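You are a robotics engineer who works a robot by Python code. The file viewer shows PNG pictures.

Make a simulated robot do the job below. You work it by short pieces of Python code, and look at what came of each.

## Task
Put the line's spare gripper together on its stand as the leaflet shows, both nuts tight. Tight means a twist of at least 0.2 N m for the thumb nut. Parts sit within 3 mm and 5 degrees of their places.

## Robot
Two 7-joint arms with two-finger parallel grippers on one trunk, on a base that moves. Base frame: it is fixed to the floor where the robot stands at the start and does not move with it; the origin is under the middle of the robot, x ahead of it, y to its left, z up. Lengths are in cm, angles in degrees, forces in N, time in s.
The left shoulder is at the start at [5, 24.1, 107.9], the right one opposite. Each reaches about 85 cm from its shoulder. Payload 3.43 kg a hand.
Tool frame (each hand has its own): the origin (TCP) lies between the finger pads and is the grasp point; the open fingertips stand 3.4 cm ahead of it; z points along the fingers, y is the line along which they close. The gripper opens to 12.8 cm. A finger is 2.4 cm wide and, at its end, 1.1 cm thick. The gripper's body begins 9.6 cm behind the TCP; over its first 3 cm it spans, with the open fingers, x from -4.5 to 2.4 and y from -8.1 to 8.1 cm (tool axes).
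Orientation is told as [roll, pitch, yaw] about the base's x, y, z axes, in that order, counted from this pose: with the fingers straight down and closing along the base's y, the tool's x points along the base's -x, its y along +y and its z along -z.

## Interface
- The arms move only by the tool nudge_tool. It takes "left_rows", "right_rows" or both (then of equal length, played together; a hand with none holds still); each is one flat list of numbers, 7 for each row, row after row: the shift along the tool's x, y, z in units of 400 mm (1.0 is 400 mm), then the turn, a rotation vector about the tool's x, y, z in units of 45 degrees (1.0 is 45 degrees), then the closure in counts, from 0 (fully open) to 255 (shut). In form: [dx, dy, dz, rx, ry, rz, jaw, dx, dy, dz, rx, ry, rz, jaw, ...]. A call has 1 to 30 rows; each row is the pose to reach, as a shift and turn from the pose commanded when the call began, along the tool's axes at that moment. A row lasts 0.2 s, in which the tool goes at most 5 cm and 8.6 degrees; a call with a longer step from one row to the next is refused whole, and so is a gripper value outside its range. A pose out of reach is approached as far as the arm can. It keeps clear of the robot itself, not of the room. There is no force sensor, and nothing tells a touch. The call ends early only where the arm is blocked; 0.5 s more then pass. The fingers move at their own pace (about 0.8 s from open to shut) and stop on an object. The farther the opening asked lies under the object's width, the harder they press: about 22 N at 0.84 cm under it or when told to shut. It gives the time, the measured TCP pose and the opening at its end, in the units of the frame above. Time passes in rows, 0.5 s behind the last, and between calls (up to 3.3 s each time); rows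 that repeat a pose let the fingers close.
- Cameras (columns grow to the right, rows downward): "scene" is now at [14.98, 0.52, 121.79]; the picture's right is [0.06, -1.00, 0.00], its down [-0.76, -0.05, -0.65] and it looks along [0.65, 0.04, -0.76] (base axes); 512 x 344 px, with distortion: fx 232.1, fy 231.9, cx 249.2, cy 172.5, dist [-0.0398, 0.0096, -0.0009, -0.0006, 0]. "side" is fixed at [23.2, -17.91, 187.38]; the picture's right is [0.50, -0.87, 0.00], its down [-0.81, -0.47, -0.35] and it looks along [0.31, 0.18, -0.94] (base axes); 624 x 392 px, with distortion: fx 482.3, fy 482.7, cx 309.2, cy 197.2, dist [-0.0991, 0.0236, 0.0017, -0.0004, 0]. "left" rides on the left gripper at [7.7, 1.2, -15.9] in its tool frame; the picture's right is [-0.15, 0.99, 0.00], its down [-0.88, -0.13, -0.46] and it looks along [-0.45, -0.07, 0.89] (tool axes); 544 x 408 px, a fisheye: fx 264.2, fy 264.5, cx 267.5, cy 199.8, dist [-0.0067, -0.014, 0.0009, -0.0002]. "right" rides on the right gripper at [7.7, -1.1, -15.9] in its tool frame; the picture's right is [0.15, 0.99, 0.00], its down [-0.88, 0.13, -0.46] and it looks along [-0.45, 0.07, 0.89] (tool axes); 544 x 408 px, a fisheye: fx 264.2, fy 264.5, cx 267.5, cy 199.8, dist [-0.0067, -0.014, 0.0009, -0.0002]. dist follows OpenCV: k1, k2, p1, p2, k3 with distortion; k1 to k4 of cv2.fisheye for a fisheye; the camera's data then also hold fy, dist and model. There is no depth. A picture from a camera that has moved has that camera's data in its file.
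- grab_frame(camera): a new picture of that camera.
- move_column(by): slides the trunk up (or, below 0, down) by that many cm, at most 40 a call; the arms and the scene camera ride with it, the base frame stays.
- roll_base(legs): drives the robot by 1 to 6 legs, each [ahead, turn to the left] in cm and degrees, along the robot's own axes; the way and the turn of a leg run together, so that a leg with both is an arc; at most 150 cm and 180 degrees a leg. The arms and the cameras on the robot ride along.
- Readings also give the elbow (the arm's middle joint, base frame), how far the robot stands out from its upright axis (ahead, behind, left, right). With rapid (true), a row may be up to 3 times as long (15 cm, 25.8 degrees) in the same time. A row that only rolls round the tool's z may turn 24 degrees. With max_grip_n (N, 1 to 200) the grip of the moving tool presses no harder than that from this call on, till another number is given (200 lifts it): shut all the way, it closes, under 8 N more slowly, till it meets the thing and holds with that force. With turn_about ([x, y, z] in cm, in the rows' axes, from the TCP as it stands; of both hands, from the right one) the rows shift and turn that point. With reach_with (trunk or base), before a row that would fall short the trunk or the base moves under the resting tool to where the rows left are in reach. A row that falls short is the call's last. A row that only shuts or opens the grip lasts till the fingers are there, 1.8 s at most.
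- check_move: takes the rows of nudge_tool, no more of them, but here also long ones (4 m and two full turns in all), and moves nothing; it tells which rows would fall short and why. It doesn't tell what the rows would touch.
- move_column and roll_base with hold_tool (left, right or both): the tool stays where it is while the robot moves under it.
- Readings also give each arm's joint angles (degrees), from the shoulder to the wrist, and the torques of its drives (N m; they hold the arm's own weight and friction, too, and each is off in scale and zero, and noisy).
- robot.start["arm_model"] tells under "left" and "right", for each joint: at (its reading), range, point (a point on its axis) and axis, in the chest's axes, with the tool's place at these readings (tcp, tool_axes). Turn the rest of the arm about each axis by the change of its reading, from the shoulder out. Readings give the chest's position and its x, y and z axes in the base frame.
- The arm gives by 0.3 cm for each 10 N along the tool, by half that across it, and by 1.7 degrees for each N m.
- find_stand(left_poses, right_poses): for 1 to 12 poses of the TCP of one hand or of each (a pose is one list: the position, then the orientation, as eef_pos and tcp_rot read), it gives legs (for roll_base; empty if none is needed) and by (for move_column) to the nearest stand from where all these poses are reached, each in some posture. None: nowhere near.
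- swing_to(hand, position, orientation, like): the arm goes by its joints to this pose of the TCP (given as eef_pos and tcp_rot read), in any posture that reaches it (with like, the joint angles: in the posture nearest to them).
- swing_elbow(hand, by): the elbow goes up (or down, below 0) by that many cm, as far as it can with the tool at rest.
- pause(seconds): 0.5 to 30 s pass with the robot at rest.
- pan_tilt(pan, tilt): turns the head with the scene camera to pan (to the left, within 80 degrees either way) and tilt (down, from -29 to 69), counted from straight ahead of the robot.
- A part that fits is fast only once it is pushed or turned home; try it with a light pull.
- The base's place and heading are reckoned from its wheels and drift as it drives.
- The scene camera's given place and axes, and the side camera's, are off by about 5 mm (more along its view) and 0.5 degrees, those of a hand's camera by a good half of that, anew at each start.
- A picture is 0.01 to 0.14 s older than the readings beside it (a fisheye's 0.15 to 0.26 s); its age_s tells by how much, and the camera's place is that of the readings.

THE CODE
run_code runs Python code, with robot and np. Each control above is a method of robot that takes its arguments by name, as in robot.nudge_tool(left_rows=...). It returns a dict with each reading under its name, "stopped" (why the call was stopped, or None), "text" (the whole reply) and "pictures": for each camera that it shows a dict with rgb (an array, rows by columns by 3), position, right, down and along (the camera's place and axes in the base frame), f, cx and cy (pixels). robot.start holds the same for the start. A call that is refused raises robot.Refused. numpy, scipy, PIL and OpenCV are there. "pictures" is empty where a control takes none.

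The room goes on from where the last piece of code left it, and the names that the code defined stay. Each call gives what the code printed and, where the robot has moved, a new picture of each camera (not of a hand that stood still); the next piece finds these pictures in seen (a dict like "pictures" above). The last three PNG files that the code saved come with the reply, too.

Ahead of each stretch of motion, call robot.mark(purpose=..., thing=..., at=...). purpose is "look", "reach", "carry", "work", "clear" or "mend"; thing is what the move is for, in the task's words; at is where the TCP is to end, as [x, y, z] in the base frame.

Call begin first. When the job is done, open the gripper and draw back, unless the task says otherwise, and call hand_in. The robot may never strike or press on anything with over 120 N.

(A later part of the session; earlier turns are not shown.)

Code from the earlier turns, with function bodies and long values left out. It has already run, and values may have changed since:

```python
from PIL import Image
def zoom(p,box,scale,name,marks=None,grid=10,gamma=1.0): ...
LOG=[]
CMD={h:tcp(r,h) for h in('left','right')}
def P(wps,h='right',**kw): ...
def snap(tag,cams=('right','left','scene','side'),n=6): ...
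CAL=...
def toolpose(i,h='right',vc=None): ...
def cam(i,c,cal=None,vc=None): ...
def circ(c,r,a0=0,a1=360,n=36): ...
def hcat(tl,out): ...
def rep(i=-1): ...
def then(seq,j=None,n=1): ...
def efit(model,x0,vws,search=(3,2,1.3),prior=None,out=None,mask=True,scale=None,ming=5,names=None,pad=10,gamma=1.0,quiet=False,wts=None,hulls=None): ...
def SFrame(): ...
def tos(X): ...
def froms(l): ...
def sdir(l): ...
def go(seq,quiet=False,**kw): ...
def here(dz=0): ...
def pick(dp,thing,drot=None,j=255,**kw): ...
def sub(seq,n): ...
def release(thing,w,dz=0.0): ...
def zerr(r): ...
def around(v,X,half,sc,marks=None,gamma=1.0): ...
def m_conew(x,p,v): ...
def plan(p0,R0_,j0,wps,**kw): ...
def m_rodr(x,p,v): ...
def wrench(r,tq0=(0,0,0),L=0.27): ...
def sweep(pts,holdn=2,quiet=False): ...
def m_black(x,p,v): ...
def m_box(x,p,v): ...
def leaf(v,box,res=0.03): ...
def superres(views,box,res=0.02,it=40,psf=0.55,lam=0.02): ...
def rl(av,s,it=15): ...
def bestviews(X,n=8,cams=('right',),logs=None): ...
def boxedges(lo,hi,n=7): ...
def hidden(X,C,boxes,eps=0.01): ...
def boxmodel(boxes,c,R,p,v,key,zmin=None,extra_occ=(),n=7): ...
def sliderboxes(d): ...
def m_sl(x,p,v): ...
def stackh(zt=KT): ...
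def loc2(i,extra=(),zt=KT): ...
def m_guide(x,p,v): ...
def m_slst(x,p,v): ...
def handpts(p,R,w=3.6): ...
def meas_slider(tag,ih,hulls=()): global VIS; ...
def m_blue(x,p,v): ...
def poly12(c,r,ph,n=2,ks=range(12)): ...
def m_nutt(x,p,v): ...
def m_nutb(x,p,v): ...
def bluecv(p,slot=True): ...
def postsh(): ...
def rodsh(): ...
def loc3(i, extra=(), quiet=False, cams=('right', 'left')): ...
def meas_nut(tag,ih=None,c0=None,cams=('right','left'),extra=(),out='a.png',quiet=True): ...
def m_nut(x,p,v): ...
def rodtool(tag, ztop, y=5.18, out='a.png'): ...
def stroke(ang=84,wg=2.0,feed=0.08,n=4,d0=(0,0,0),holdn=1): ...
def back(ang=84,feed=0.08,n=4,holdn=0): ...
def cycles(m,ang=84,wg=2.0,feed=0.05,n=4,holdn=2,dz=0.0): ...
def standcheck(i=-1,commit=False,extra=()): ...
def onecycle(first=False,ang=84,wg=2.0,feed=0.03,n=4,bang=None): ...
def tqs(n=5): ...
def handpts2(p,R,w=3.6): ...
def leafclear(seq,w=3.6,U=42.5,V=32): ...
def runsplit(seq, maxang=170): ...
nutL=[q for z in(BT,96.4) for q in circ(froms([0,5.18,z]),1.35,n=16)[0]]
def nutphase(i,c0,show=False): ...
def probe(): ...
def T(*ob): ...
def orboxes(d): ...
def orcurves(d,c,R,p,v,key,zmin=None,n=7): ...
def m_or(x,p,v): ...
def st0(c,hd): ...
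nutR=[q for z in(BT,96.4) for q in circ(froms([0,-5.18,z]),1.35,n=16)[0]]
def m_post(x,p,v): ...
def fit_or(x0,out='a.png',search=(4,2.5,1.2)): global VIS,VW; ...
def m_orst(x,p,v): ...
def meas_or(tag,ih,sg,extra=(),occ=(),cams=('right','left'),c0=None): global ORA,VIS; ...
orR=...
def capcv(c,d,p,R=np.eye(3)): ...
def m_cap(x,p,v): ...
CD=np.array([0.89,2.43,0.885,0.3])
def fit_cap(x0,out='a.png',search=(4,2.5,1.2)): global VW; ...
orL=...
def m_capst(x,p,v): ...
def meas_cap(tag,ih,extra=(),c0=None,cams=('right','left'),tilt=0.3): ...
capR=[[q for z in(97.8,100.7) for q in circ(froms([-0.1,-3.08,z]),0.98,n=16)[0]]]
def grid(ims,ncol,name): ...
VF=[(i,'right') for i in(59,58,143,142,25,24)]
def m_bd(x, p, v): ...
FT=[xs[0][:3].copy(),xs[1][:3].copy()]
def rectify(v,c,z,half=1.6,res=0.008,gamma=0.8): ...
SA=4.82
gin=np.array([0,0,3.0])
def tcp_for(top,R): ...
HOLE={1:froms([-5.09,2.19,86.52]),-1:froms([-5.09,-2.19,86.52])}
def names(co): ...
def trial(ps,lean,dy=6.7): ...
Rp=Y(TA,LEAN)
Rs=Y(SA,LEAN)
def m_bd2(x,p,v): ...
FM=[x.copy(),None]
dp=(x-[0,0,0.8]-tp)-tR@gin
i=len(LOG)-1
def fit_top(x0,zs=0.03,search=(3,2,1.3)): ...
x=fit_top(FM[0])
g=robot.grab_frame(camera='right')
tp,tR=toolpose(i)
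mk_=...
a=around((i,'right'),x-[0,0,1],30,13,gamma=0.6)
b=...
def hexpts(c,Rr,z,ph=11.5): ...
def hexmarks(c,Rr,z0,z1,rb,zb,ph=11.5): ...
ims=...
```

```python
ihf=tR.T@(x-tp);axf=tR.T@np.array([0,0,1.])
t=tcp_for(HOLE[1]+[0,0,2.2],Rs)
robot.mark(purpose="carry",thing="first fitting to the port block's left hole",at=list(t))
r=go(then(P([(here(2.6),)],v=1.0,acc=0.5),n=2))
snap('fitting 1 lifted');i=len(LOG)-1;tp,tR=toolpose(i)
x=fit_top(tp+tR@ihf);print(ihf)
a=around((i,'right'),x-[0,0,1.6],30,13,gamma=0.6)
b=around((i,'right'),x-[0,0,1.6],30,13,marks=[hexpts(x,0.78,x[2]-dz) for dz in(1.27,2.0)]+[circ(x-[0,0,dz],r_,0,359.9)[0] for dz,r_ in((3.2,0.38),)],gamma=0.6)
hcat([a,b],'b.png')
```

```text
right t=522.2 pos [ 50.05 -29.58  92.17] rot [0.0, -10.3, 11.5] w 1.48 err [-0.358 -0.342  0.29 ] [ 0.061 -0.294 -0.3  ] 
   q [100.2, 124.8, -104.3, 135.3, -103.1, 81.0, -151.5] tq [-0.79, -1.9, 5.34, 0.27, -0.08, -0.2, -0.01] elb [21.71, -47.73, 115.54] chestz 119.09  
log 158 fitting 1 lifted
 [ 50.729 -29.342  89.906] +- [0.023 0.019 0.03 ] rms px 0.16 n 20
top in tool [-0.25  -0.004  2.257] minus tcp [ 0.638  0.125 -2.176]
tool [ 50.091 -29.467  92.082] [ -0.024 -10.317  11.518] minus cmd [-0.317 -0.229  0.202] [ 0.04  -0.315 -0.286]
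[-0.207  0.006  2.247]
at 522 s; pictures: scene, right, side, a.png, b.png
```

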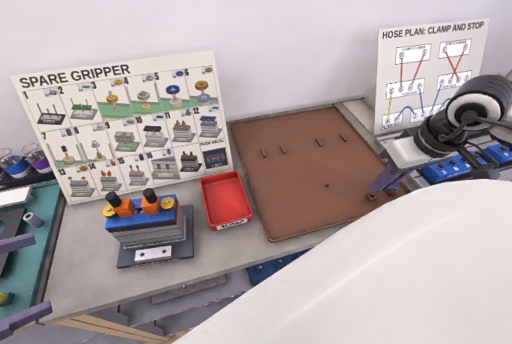

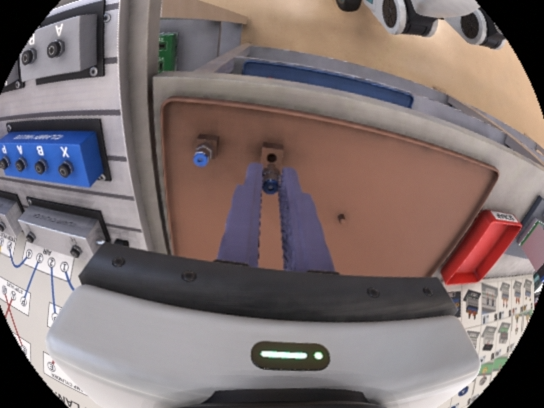

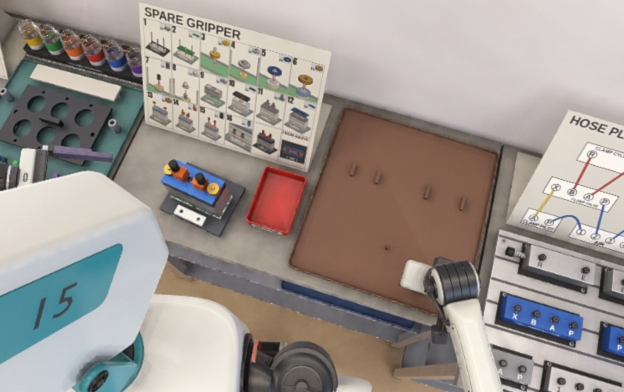

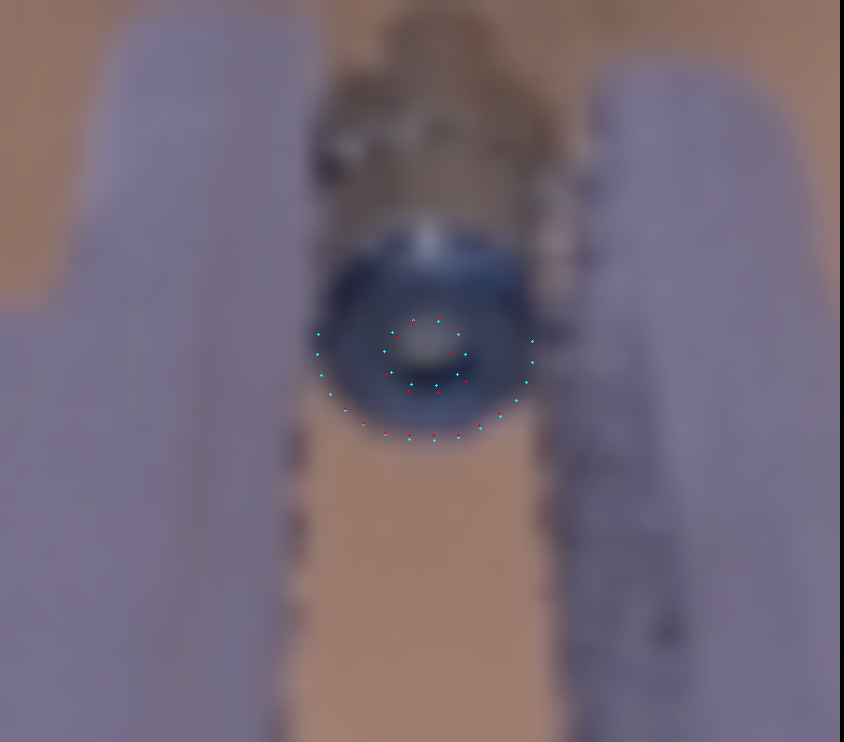

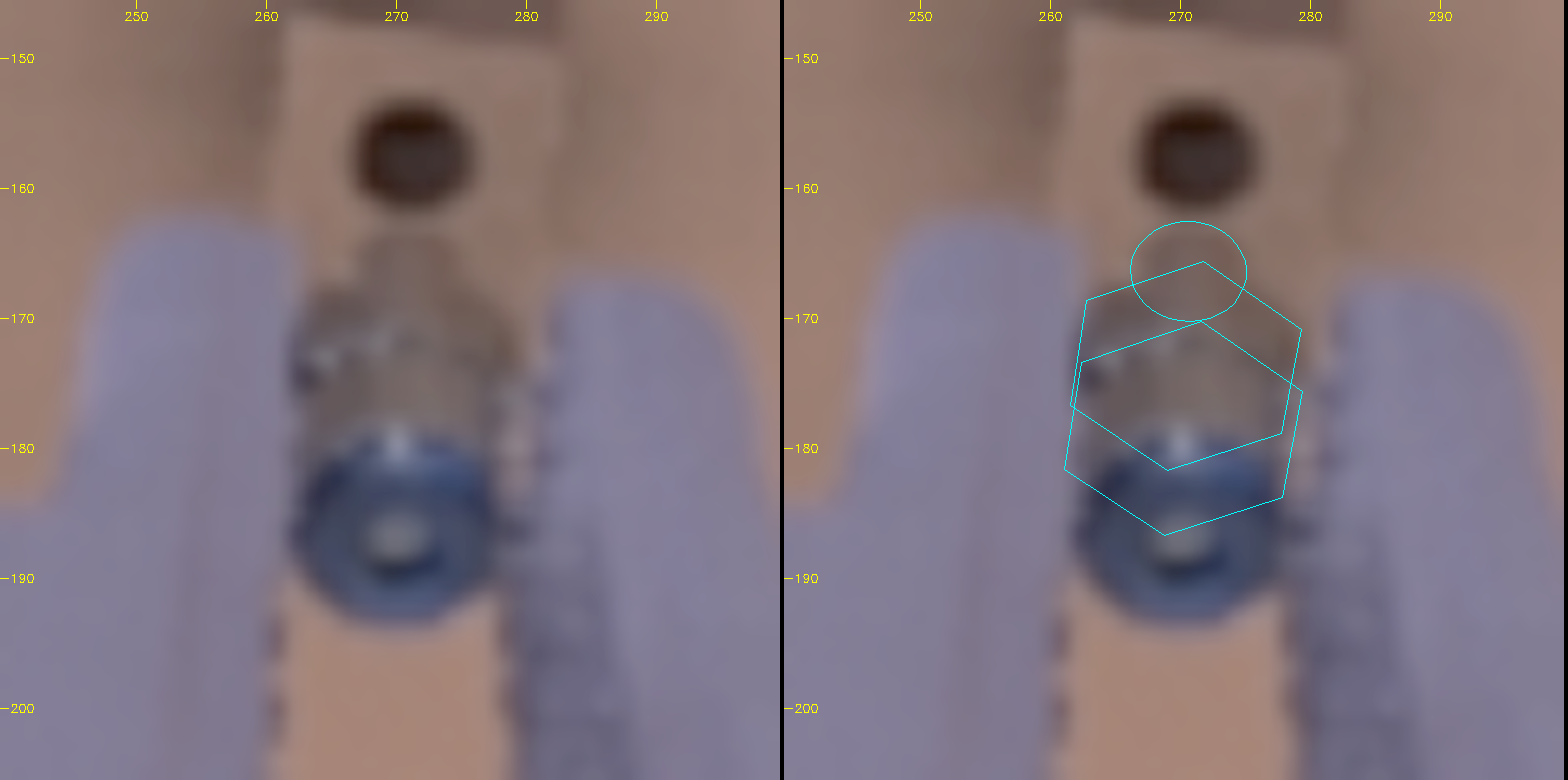

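```python
ihf=np.array([-0.23,0.0,2.25]);FL=3.1
def hover_for(s_,gap,R=None,bias=(0.1,-0.15,0.3)):
    R=Rs if R is None else R
    return HOLE[s_]+[0,0,FL+gap]-R@ihf-sdir(bias)
hv=hover_for(1,0.9);print(hv,tos(hv))
s=P([([52,-24,95],),([53,-10,95.5],),([42,7,95.5],Rs),([38,14,95],),(hv+[-0.3,-1.0,2.0],),(hv+[0,0,0.6],)],blend=2.5)
s+=plan(*s[-1],[(hv,)],n=2)
box=np.array([[x_,y_,z_] for x_ in np.linspace(-2.9,2.9,7) for y_ in np.linspace(-7.2,7.2,16) for z_ in np.arange(86,97,1.)]+[[x_,y_,z_] for x_ in(-1.2,0,1.2) for y_ in np.linspace(-4.2,4.2,9) for z_ in(97,98,99,100,100.7)])
boxw=np.array([froms(q) for q in box])
def hp3(p,R,w=1.5):
    f=[[x_,s_*(w/2+t_),z_] for x_ in(-1.2,1.2) for s_ in(1,-1) for z_,t_ in((3.6,1.1),(2,1.2),(0,1.6),(-2,1.9),(-4,2.2),(-6,2.5),(-8,2.8))]
    b=[[x_,y_,-9.6] for x_ in np.linspace(-4.5,2.4,5) for y_ in np.linspace(-6.3,6.3,13)]
    return p+np.array(f+b)@R.T
print([round(float(np.min(np.linalg.norm(hp3(q[0],q[1])[:,None]-boxw[None],axis=2))),1) for q in s])
r=go(then(s,n=2))
snap('fitting 1 over port');i=len(LOG)-1
```

```text
[38.978 24.113 92.396] [-5.807  2.34  92.396]
[37.6, 35.9, 33.3, 30.2, 27.0, 23.9, 20.9, 18.1, 15.4, 13.0, 10.2, 7.2, 4.3, 2.2, 2.6, 2.4, 1.8, 1.4, 1.2, 1.2, 1.1]
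right t=526.9 pos [39.08 23.9  92.56] rot [0.3, -10.1, 4.5] w 1.48 err [ 0.102 -0.213  0.164] [ 0.303 -0.076 -0.268] 
   q [94.0, 3.3, -100.0, 99.7, -96.6, 84.5, -59.1] tq [10.11, -0.08, 6.65, -0.73, -0.09, 0.18, 0.0] elb [49.91, -1.8, 121.15] chestz 119.23  
log 159 fitting 1 over port
at 527 s; pictures: scene, right, side
```

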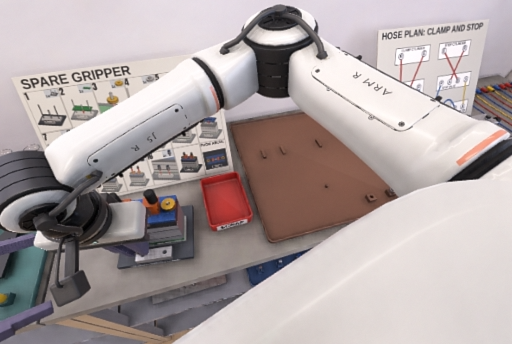

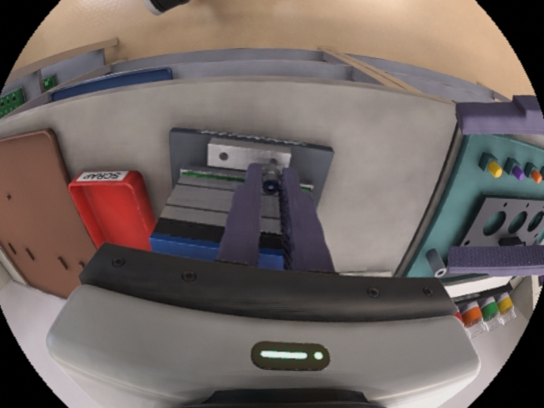

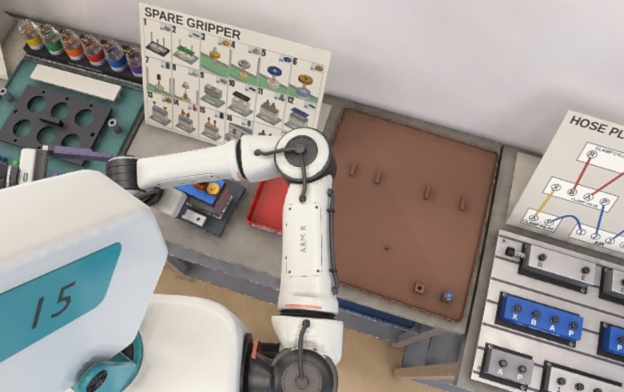

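```python
def fithull(top): return [[q for dz in(-0.1,3.3) for q in circ(top-[0,0,dz],0.9,n=16)[0]]]
def rfingers(i,w=1.5):
    tp,tR=toolpose(i)
    return [[tp+tR@[x_,s_*(w/2+t_),z_] for x_ in(-1.4,1.4) for z_,ts in((3.8,(-0.1,1.3)),(-9,(-0.1,3.2))) for t_ in ts] for s_ in(1,-1)]
def view_fit(i,s_,out='a.png'):
    tp,tR=toolpose(i);top=tp+tR@ihf;ax=tR@axf;tip=top-FL*ax
    m=[circ(HOLE[s_],0.42,0,359.9)[0],circ(tip,0.35,0,359.9)[0],circ(top,0.58,0,359.9)[0]]
    ims=[around((i,c),tip+[0,0,0.4],h,sc,marks=mm,gamma=0.7) for mm in(None,m) for c,h,sc in(('right',22,12),('left',18,15))]
    grid(ims,2,out);print('tip',tos(tip),'minus hole',tos(tip)-tos(HOLE[s_]),'axis',np.degrees(SFrame()[1].T@ax)[:2],'cmd',tos(LOG[i]['cmd'][0]))
tp,tR=toolpose(i)
loc3(i,fithull(tp+tR@ihf)+rfingers(i)+[nutL,nutR]+orL+orR+capR)
view_fit(i,1)
```

```text
loc (159, 'right') [-0.037 -0.085  0.174  0.026 -0.065 -0.018] n 45 rms 0.31
loc (159, 'left') [ 0.064 -0.016 -0.    -0.018 -0.007  0.017] n 42 rms 0.13
tip [-5.069  2.042 87.39 ] minus hole [ 0.021 -0.148  0.87 ] axis [-0.14  -0.164] cmd [-5.807  2.34  92.396]
at 527 s; pictures: a.png
```

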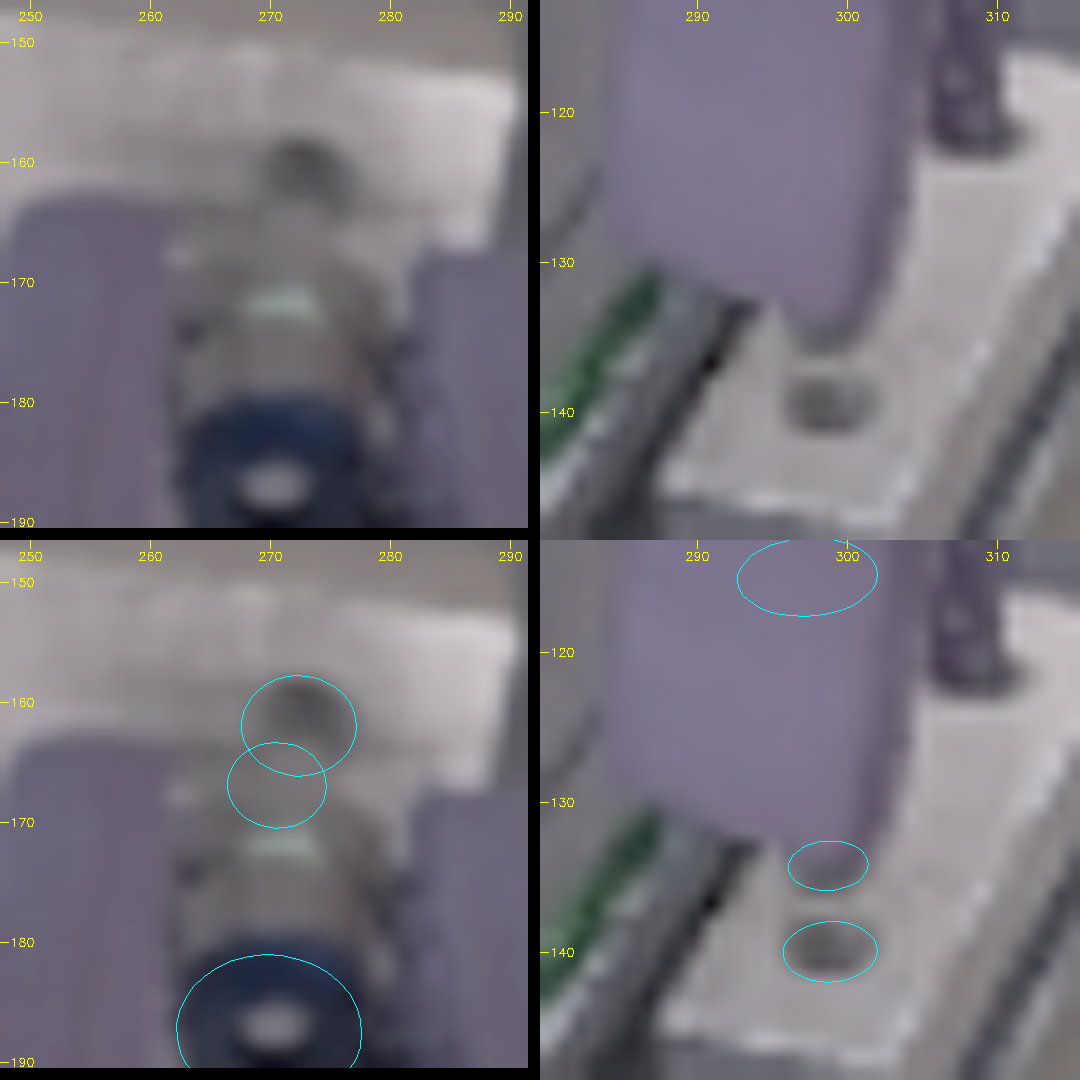

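```python
r=sweep([(-0.01,0.12,-0.3),(-0.01,0.12,-0.65)]);print(zerr(r))
def look_fit(tag,s_):
    snap(tag);i=len(LOG)-1;tp,tR=toolpose(i)
    loc3(i,fithull(tp+tR@ihf)+rfingers(i)+[nutL,nutR]+orL+orR+capR+XH);view_fit(i,s_);return i
XH=[]
i=look_fit('fitting 1 low',1)
```

```text
right t=527.9 pos [39.06 24.08 92.02] rot [0.3, -10.1, 4.8] w 1.48 err [ 0.102 -0.152  0.274] [ 0.303 -0.075  0.032] 
   q [93.5, 2.8, -100.5, 99.2, -97.1, 84.1, -59.1] tq [10.6, 0.55, 6.77, -0.72, -0.05, 0.14, -0.02] elb [50.02, -2.0, 120.92] chestz 119.23  
0.2741216365859316
log 160 fitting 1 low
loc (160, 'right') [-0.01  -0.129  0.132  0.012 -0.049 -0.022] n 41 rms 0.26
loc (160, 'left') [ 0.066 -0.018 -0.004 -0.017  0.016  0.014] n 32 rms 0.17
tip [-5.108  2.222 86.804] minus hole [-0.018  0.032  0.284] axis [-0.117 -0.202] cmd [-5.817  2.46  91.746]
at 528 s; pictures: scene, right, side, a.png
```

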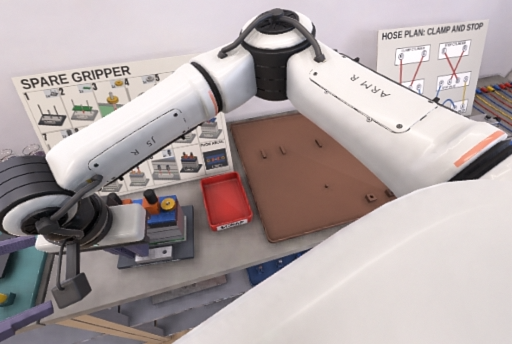

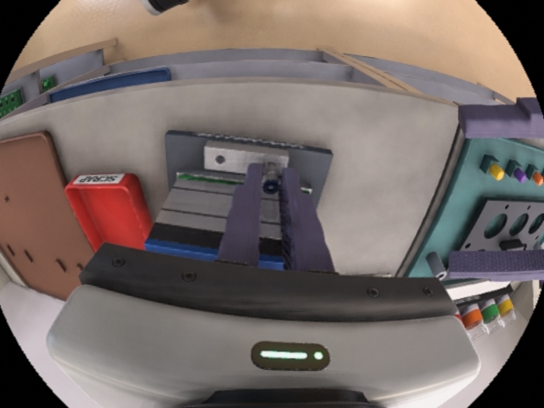

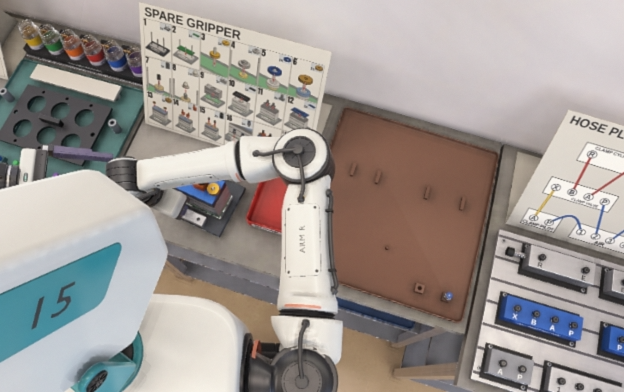

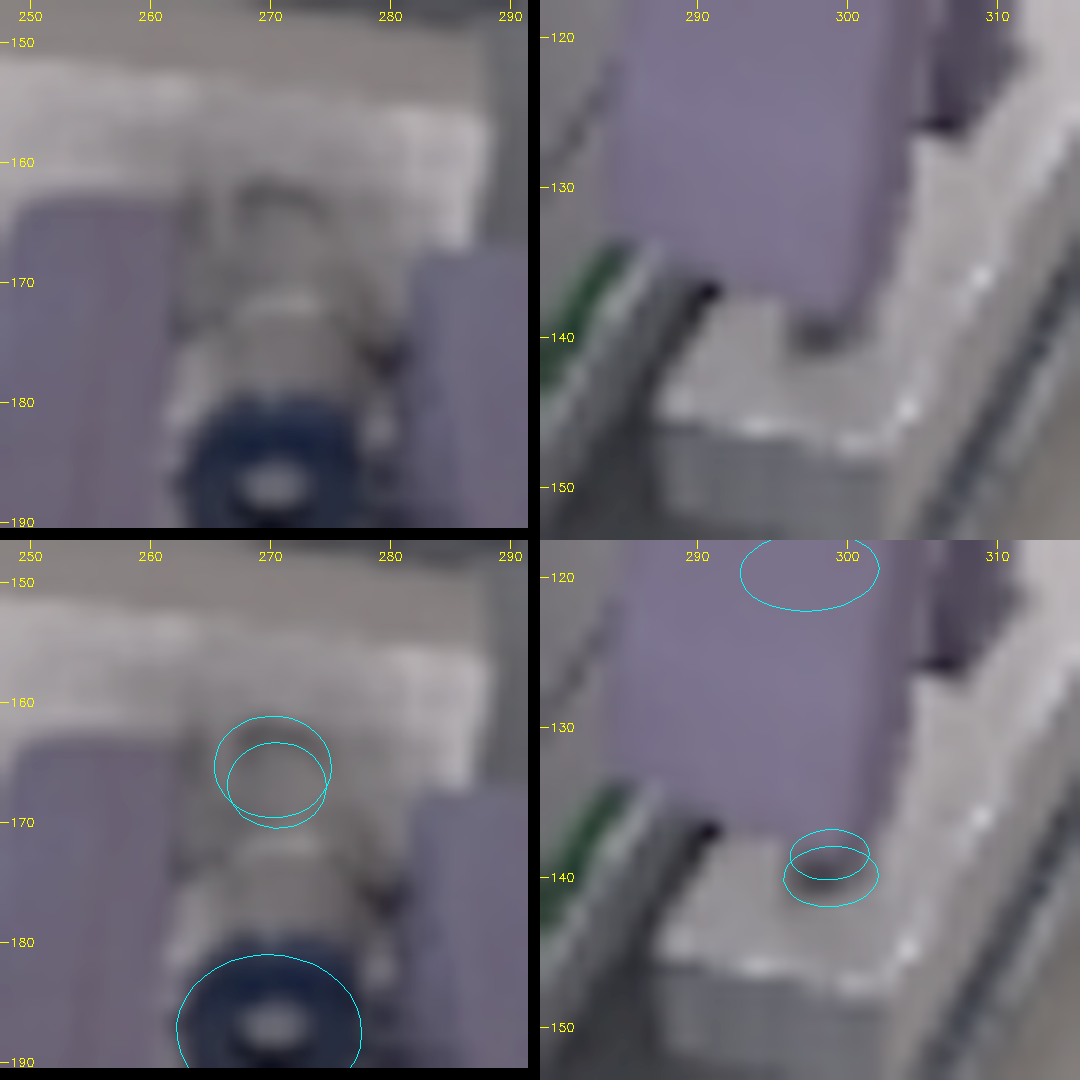

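```python
r=sweep([(0,0,-0.25),(0,0,-0.5),(0,0,-0.72)]);print(zerr(r))
i=look_fit('fitting 1 entering',1)
```

```text
right t=529.0 pos [39.09 24.07 91.41] rot [-0.2, -10.2, 4.6] w 1.48 err [ 0.132 -0.162  0.384] [-0.18  -0.215 -0.255] 
   q [92.9, 2.3, -101.2, 98.4, -97.5, 84.0, -59.1] tq [9.34, -0.59, 5.91, -0.71, -0.29, -0.68, 0.05] elb [49.77, -1.73, 120.36] chestz 119.23  
0.384121636585931
log 161 fitting 1 entering
loc (161, 'right') [-0.061 -0.07   0.097  0.014 -0.036  0.006] n 37 rms 0.21
loc (161, 'left') [ 0.01   0.049  0.024 -0.008 -0.033 -0.008] n 26 rms 0.13
tip [-5.075  2.221 86.215] minus hole [ 0.015  0.031 -0.305] axis [-0.275  0.31 ] cmd [-5.817  2.46  91.026]
at 529 s; pictures: scene, right, side, a.png
```

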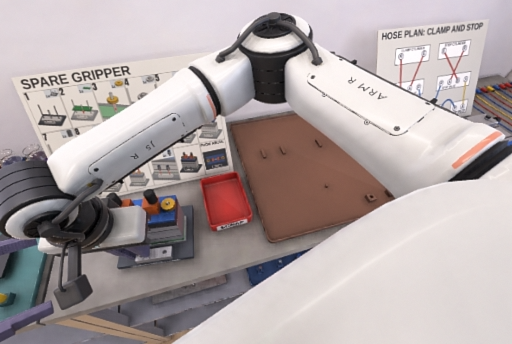

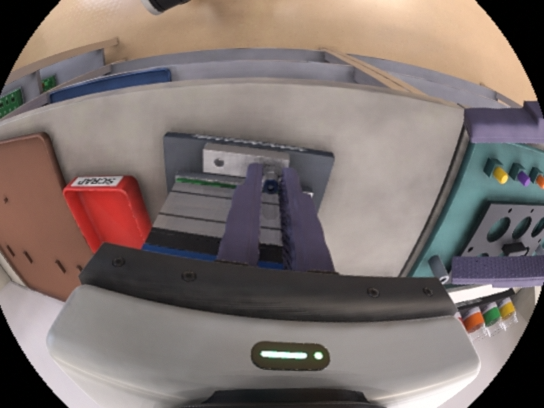

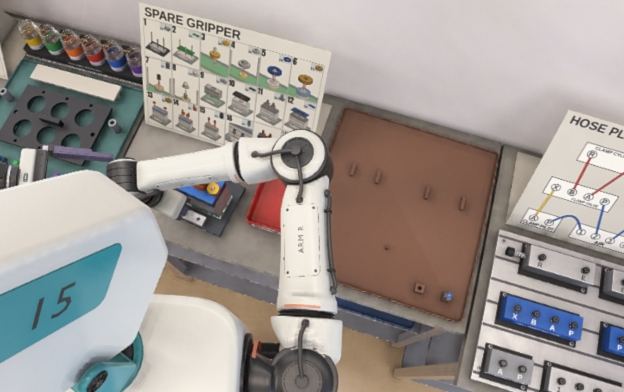

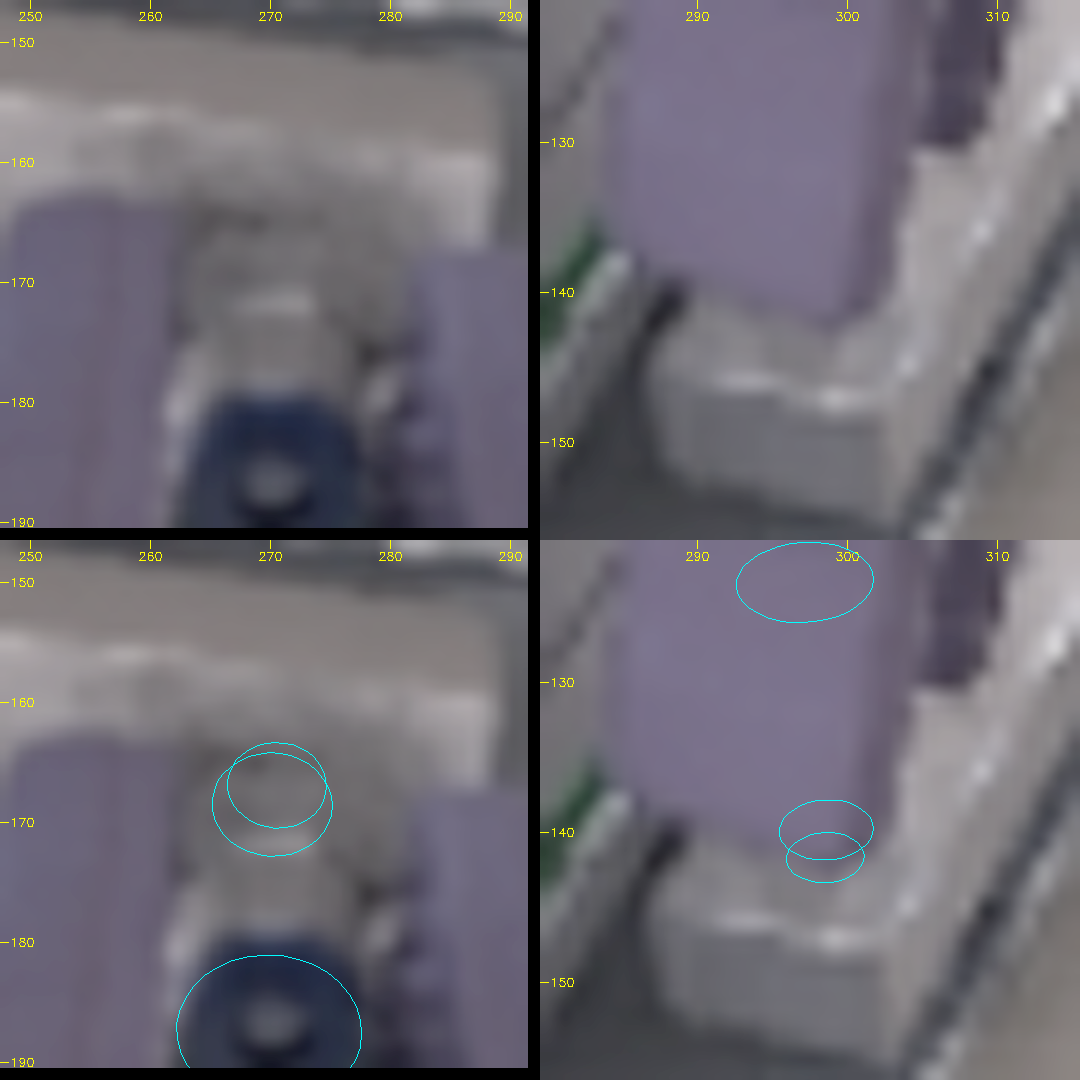

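```python
robot.mark(purpose="work",thing="press the first fitting home",at=list(here(-0.8)))
r=sweep([(0,0,-0.3),(0,0,-0.6),(0,0,-0.9)]);print(zerr(r))
i=look_fit('fitting 1 down',1)
```

```text
right t=530.1 pos [39.17 24.01 90.8 ] rot [-0.1, -10.4, 4.6] w 1.48 err [ 0.212 -0.222  0.674] [-0.065 -0.407 -0.238] 
   q [92.3, 2.1, -101.8, 98.3, -98.3, 83.5, -58.9] tq [7.68, -0.45, 4.32, -0.7, -0.21, -0.91, 0.02] elb [49.88, -1.75, 120.03] chestz 119.28  
0.6741216365859373
log 162 fitting 1 down
loc (162, 'right') [-0.154 -0.039  0.16  -0.05  -0.015 -0.013] n 29 rms 0.20
loc (162, 'left') [ 0.06   0.028 -0.027 -0.018 -0.006  0.018] n 25 rms 0.13
tip [-5.085  2.225 85.614] minus hole [ 0.005  0.035 -0.906] axis [-0.392  0.302] cmd [-5.817  2.46  90.126]
at 530 s; pictures: scene, right, side, a.png
```

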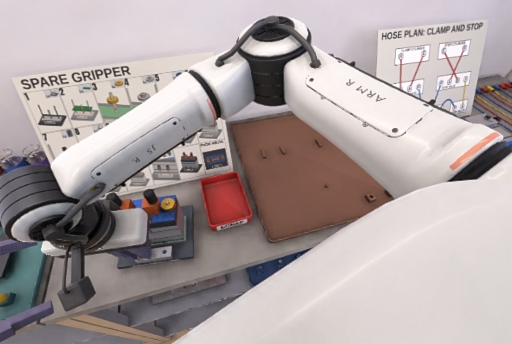

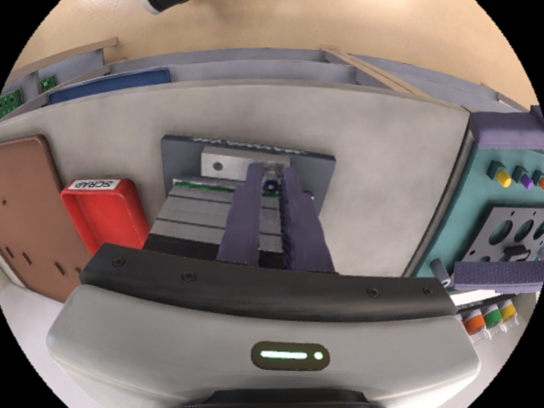

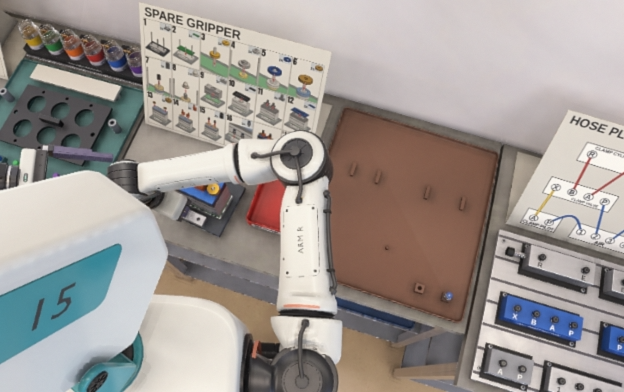

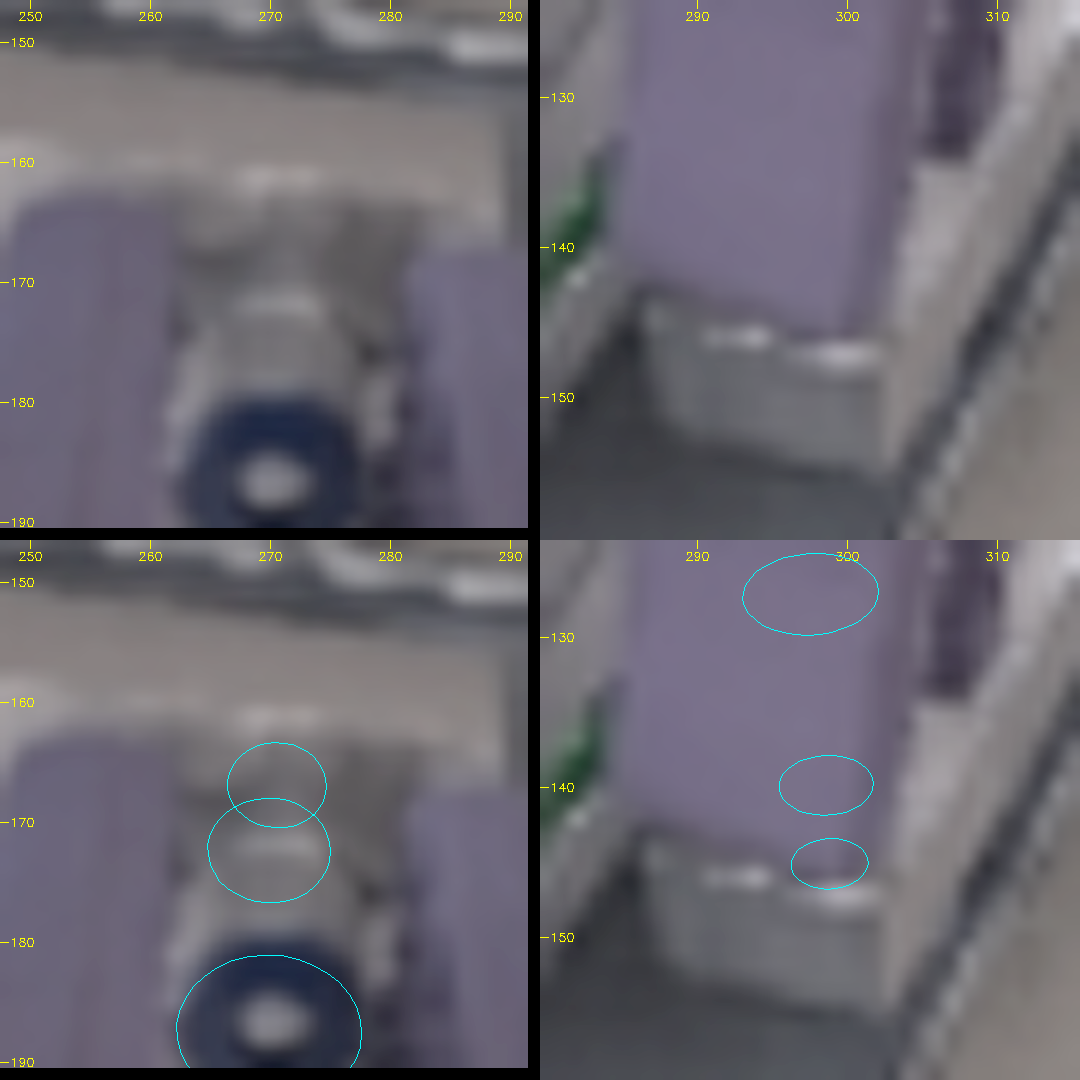

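```python
r=sweep([(0,0,-0.35),(0,0,-0.7)]);print(zerr(r))
i=look_fit('fitting 1 pressed',1)
tp,tR=toolpose(i);x=fit_top(tp+tR@ihf);view_fit(i,1)
```

```text
right t=531.0 pos [39.07 24.13 90.43] rot [-0.1, -10.6, 4.6] w 1.47 err [ 0.112 -0.102  1.004] [-0.049 -0.606 -0.238] 
   q [92.1, 1.9, -102.1, 98.2, -98.8, 83.4, -58.6] tq [5.57, -1.32, 2.63, -0.65, -0.09, -1.78, 0.01] elb [49.72, -1.48, 119.84] chestz 119.28  
1.0041216365859498
log 163 fitting 1 pressed
loc (163, 'right') [-0.091 -0.127  0.203 -0.005 -0.003 -0.006] n 27 rms 0.14
loc (163, 'left') [-0.029  0.019 -0.109  0.006 -0.042 -0.005] n 21 rms 0.19
tip [-5.095  2.201 85.398] minus hole [-0.005  0.011 -1.122] axis [-0.639  0.277] cmd [-5.817  2.46  89.426]
 [39.864 24.143 88.496] +- [0.031 0.016 0.03 ] rms px 0.15 n 20
top in tool [-0.433  0.08   2.289] minus tcp [ 0.841  0.14  -2.169]
tool [39.023 24.003 90.666] [ -0.192 -10.676   4.592] minus cmd [ 0.065 -0.229  1.24 ] [-0.133 -0.689 -0.262]
tip [-5.095  2.201 85.398] minus hole [-0.005  0.011 -1.122] axis [-0.639  0.277] cmd [-5.817  2.46  89.426]
at 531 s; pictures: scene, side, a.png
```

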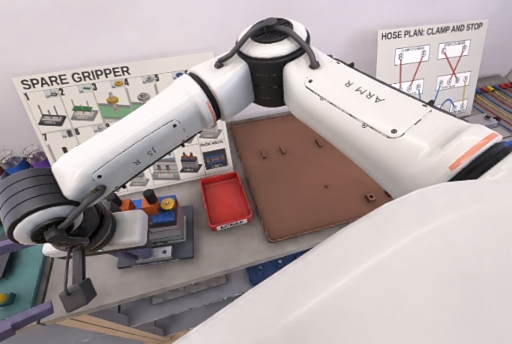

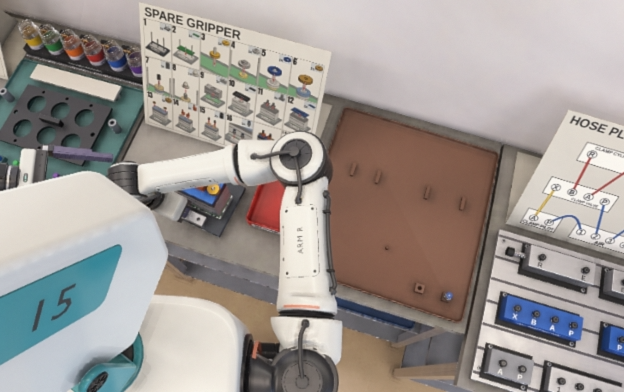

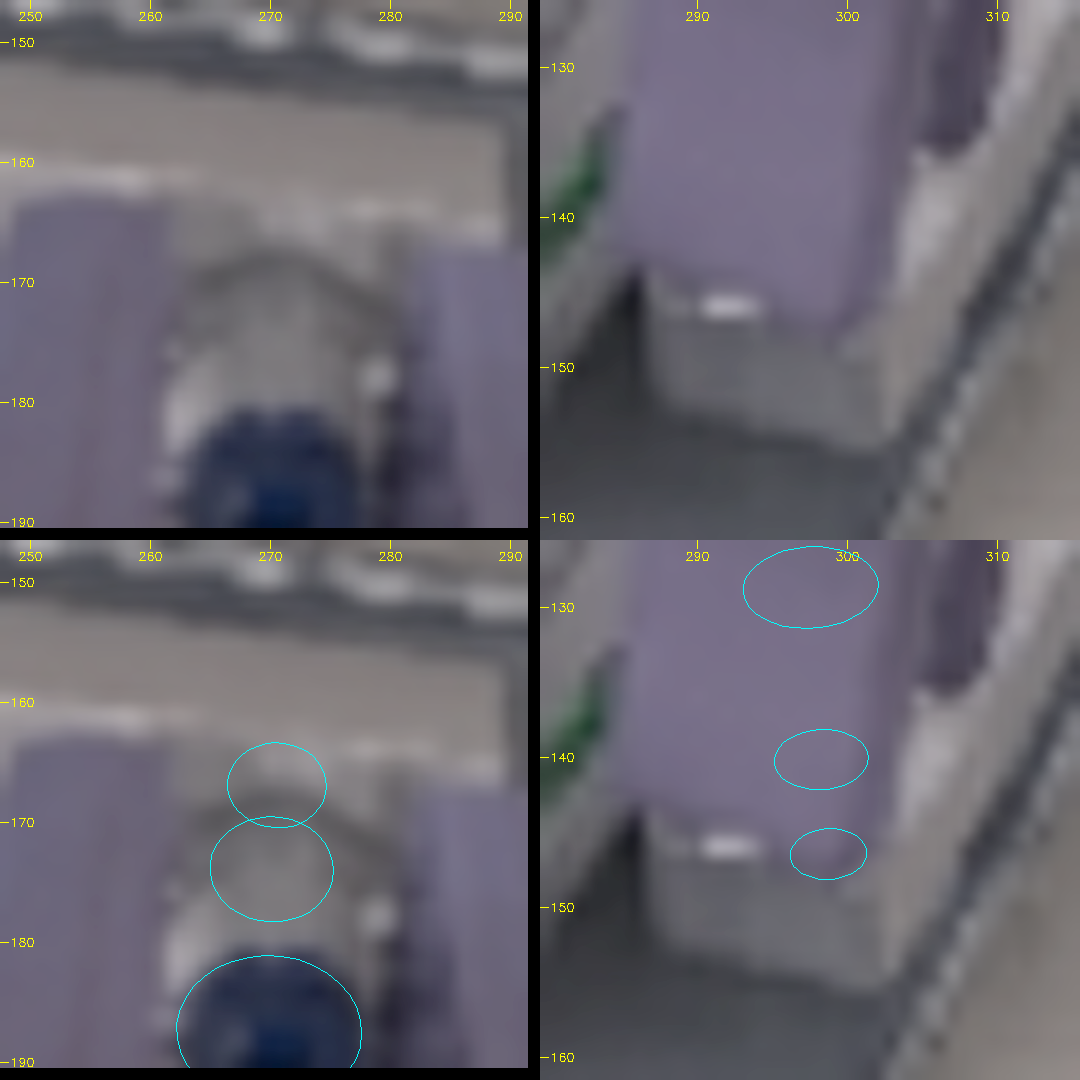

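```python
print(CAL['stand'])
def m_ax(x,p,v): return m_bd2(froms(x[:3]),p,v)
for j in(160,161,162,163):
    tp,tR=toolpose(j);c=tos(tp+tR@ihf)
    x=efit(m_ax,[-5.09,2.2,c[2]+(0.2 if j==163 else 0)],[(j,'right')],prior=[.001,.5,1],search=(3,2,1.3),ming=2.0,quiet=True,out='b.png',pad=16,gamma=0.6)
    print(j,x,'pred',c,'tool z',tp[2],LOG[j]['r']['right_eef_pos'])
ims=[]
for j in(161,162,163):
    p=cam(j,'right');ims.append(zoom(p,(252,155,290,200),12,None,gamma=0.6))
hcat(ims,'a.png')
```

```text
[44.962 22.27   4.823 86.13   5.943 12.736 -5.088 86.523  2.182  7.152 85.06  -6.408  6.415 15.614  5.179  0.286  0.385 96.637 92.824  2.188]
160 [-5.09   2.237 89.893] pred [-5.114  2.211 89.904] tool z 92.07786677184444 [39.06, 24.08, 92.02]
161 [-5.09   2.311 89.322] pred [-5.09   2.237 89.315] tool z 91.48761144120255 [39.09, 24.07, 91.41]
162 [-5.09   2.26  88.642] pred [-5.106  2.242 88.714] tool z 90.88489872686135 [39.17, 24.01, 90.8]
163 [-5.09   2.276 88.726] pred [-5.129  2.216 88.497] tool z 90.66574030016058 [39.07, 24.13, 90.43]
at 531 s; pictures: b.png, a.png
```

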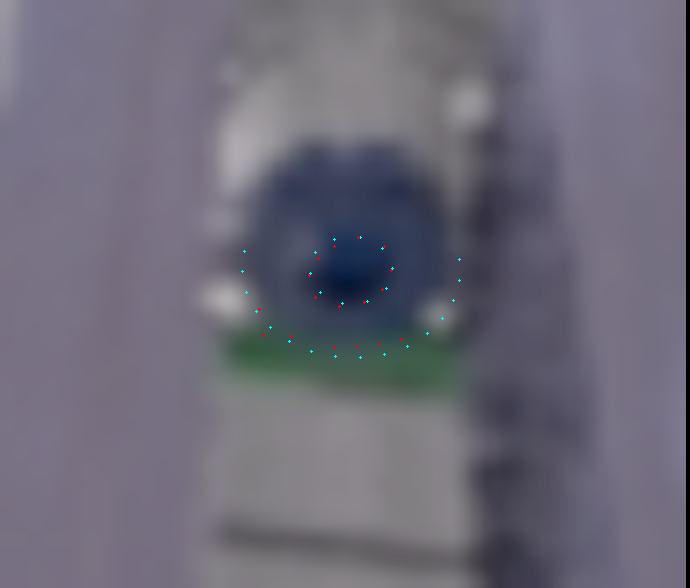

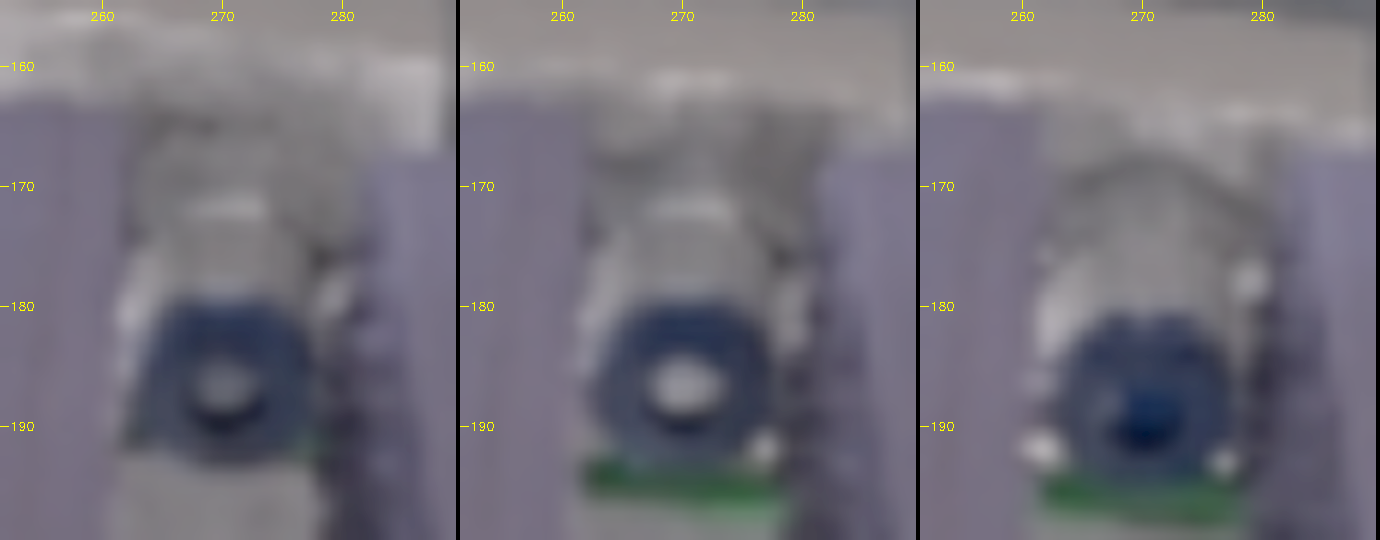

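```python
robot.mark(purpose="work",thing="try the first fitting with a light pull",at=list(here(1.0)))
r=sweep([(0,0,0.45),(0,0,0.8),(0,0,1.05)]);print(zerr(r))
i=look_fit('fitting 1 pulled',1)
for j in(i,):
    tp,tR=toolpose(j);c=tos(tp+tR@ihf)
    x=efit(m_ax,[-5.09,2.2,c[2]+0.2],[(j,'right')],prior=[.001,.5,1],search=(3,2,1.3),ming=2.0,quiet=True,out='b.png',pad=16,gamma=0.6)
    print(j,x,'pred',c,'tool z',tp[2],LOG[j]['r']['right_eef_pos'])
hcat([zoom(cam(j,'right'),(252,155,290,200),12,None,gamma=0.6) for j in(162,163,164)],'a.png')
```

```text
right t=532.1 pos [39.1  24.15 90.4 ] rot [-0.4, -10.3, 4.5] w 1.46 err [ 0.142 -0.082 -0.076] [-0.368 -0.331 -0.39 ] 
   q [92.1, 2.0, -102.0, 98.1, -98.3, 83.4, -58.9] tq [11.13, -0.6, 8.71, -0.54, -0.36, -0.59, 0.0] elb [49.72, -1.48, 119.84] chestz 119.19  
-0.07587836341404852
log 164 fitting 1 pulled
loc (164, 'right') [-0.037 -0.159  0.158  0.002 -0.004  0.005] n 27 rms 0.11
loc (164, 'left') [-0.038  0.011 -0.121 -0.002 -0.014 -0.007] n 22 rms 0.13
tip [-5.105  2.19  85.307] minus hole [-0.015 -0.    -1.213] axis [-0.21  0.48] cmd [-5.817  2.46  90.476]
164 [-5.09   2.209 88.651] pred [-5.116  2.215 88.407] tool z 90.58007678531287 [39.1, 24.15, 90.4]
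at 532 s; pictures: scene, side, b.png, a.png
```

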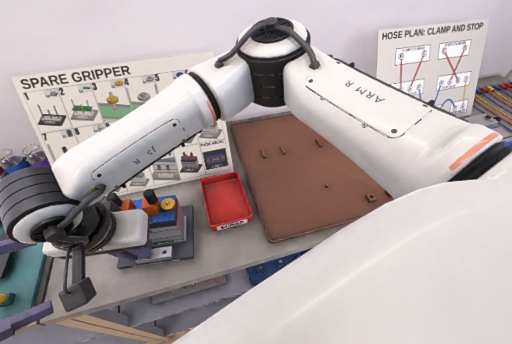

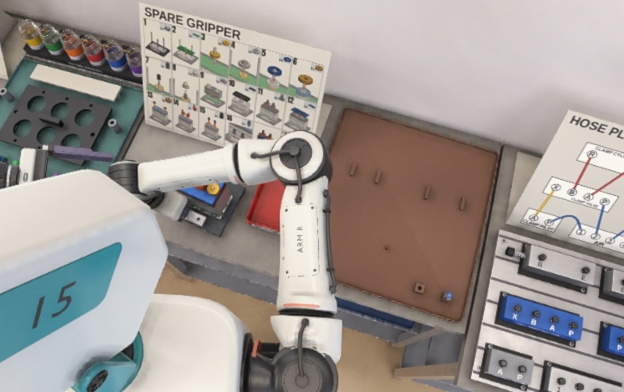

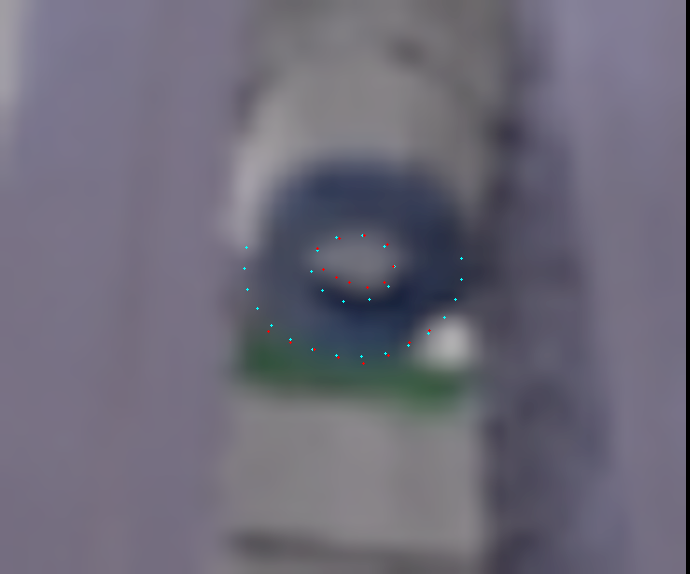

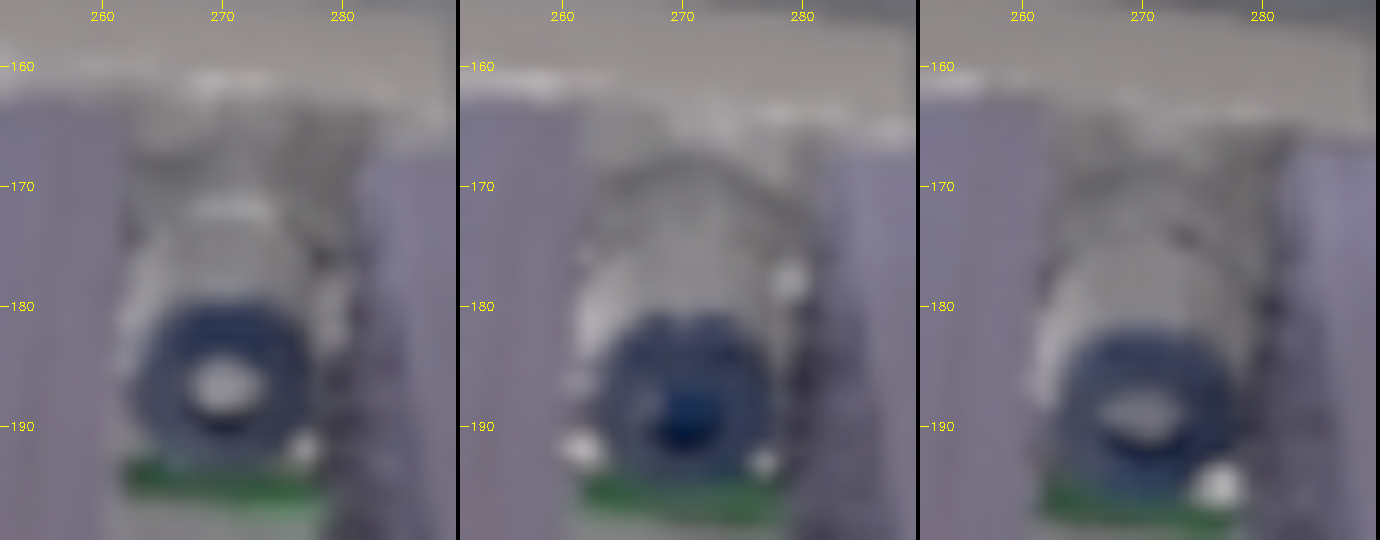

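```python
release("first fitting",2.9,dz=-0.3)
top2=FT[1]+(FM[0]-FT[0])*[1,1,0]*0.8
pk=tcp_for(top2,Rp)-[-0.2,-0.17,0.32]
robot.mark(purpose="reach",thing="second fitting",at=list(pk))
s=P([(here(4.6)+[-0.4,0,0],),([38,14,95.3],),([42,7,95.5],),([53,-10,95.5],Rp),([53,-24,95],),(pk+[0,0,4.2],),(pk+[0,0,1.6],)],blend=1.8)
for q in s[:4]: print(q[0]-CMD['right'][0])
s+=plan(*s[-1],[(pk+[0,0,1.0],)],n=1)
print([round(float(np.min(np.linalg.norm(hp3(q[0],q[1],2.9)[:,None]-boxw[None],axis=2))),1) for q in s])
r=go(then(s,n=2))
snap('over fitting 2');i=len(LOG)-1
x=fit_top(top2,search=(5,2.5,1.3));tp,tR=toolpose(i);print('grasp pt in tool',tR.T@(x-[0,0,0.8]-tp))
c1=HOLE[1]+[0,0,2.15]
hcat([around((i,'left'),c1-[0,0,1],18,18,gamma=0.7),around((i,'left'),c1-[0,0,1],18,18,marks=[circ(c1,0.58,0,359.9)[0],hexpts(c1,0.78,86.52,SA),hexpts(c1,0.78,c1[2]-1.27,SA)],gamma=0.7)],'b.png')
```

```text
[-0.11   0.     1.267]
[-0.325 -0.182  3.629]
[-0.548 -2.713  4.739]
[-0.74  -6.226  4.919]
[1.3, 1.5, 1.9, 2.4, 2.7, 1.8, 3.5, 6.4, 9.4, 12.5, 15.4, 18.2, 21.0, 24.1, 27.3, 30.6, 33.9, 37.0, 40.2, 43.3, 44.3, 44.2, 44.1]
right t=537.9 pos [ 51.21 -35.1   90.39] rot [0.1, -10.3, 11.0] w 2.87 err [-0.365 -0.063  0.137] [ 0.155 -0.275 -0.482] 
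   q [100.8, 128.9, -105.9, 126.0, -102.5, 78.1, -164.0] tq [-1.47, -2.76, 5.64, 0.15, -0.09, -0.23, 0.02] elb [19.71, -47.48, 114.73] chestz 118.87  
log 165 over fitting 2
 [ 51.824 -35.124  87.422] +- [0.023 0.012 0.03 ] rms px 0.19 n 29
top in tool [-0.046 -0.2    3.038] minus tcp [ 0.614 -0.08  -2.982]
tool [ 51.211 -35.043  90.403] [  0.075 -10.267  11.021] minus cmd [-0.364 -0.006  0.15 ] [ 0.124 -0.248 -0.466]
grasp pt in tool [ 0.097 -0.201  3.826]
at 538 s; pictures: scene, right, side, a.png, b.png
```

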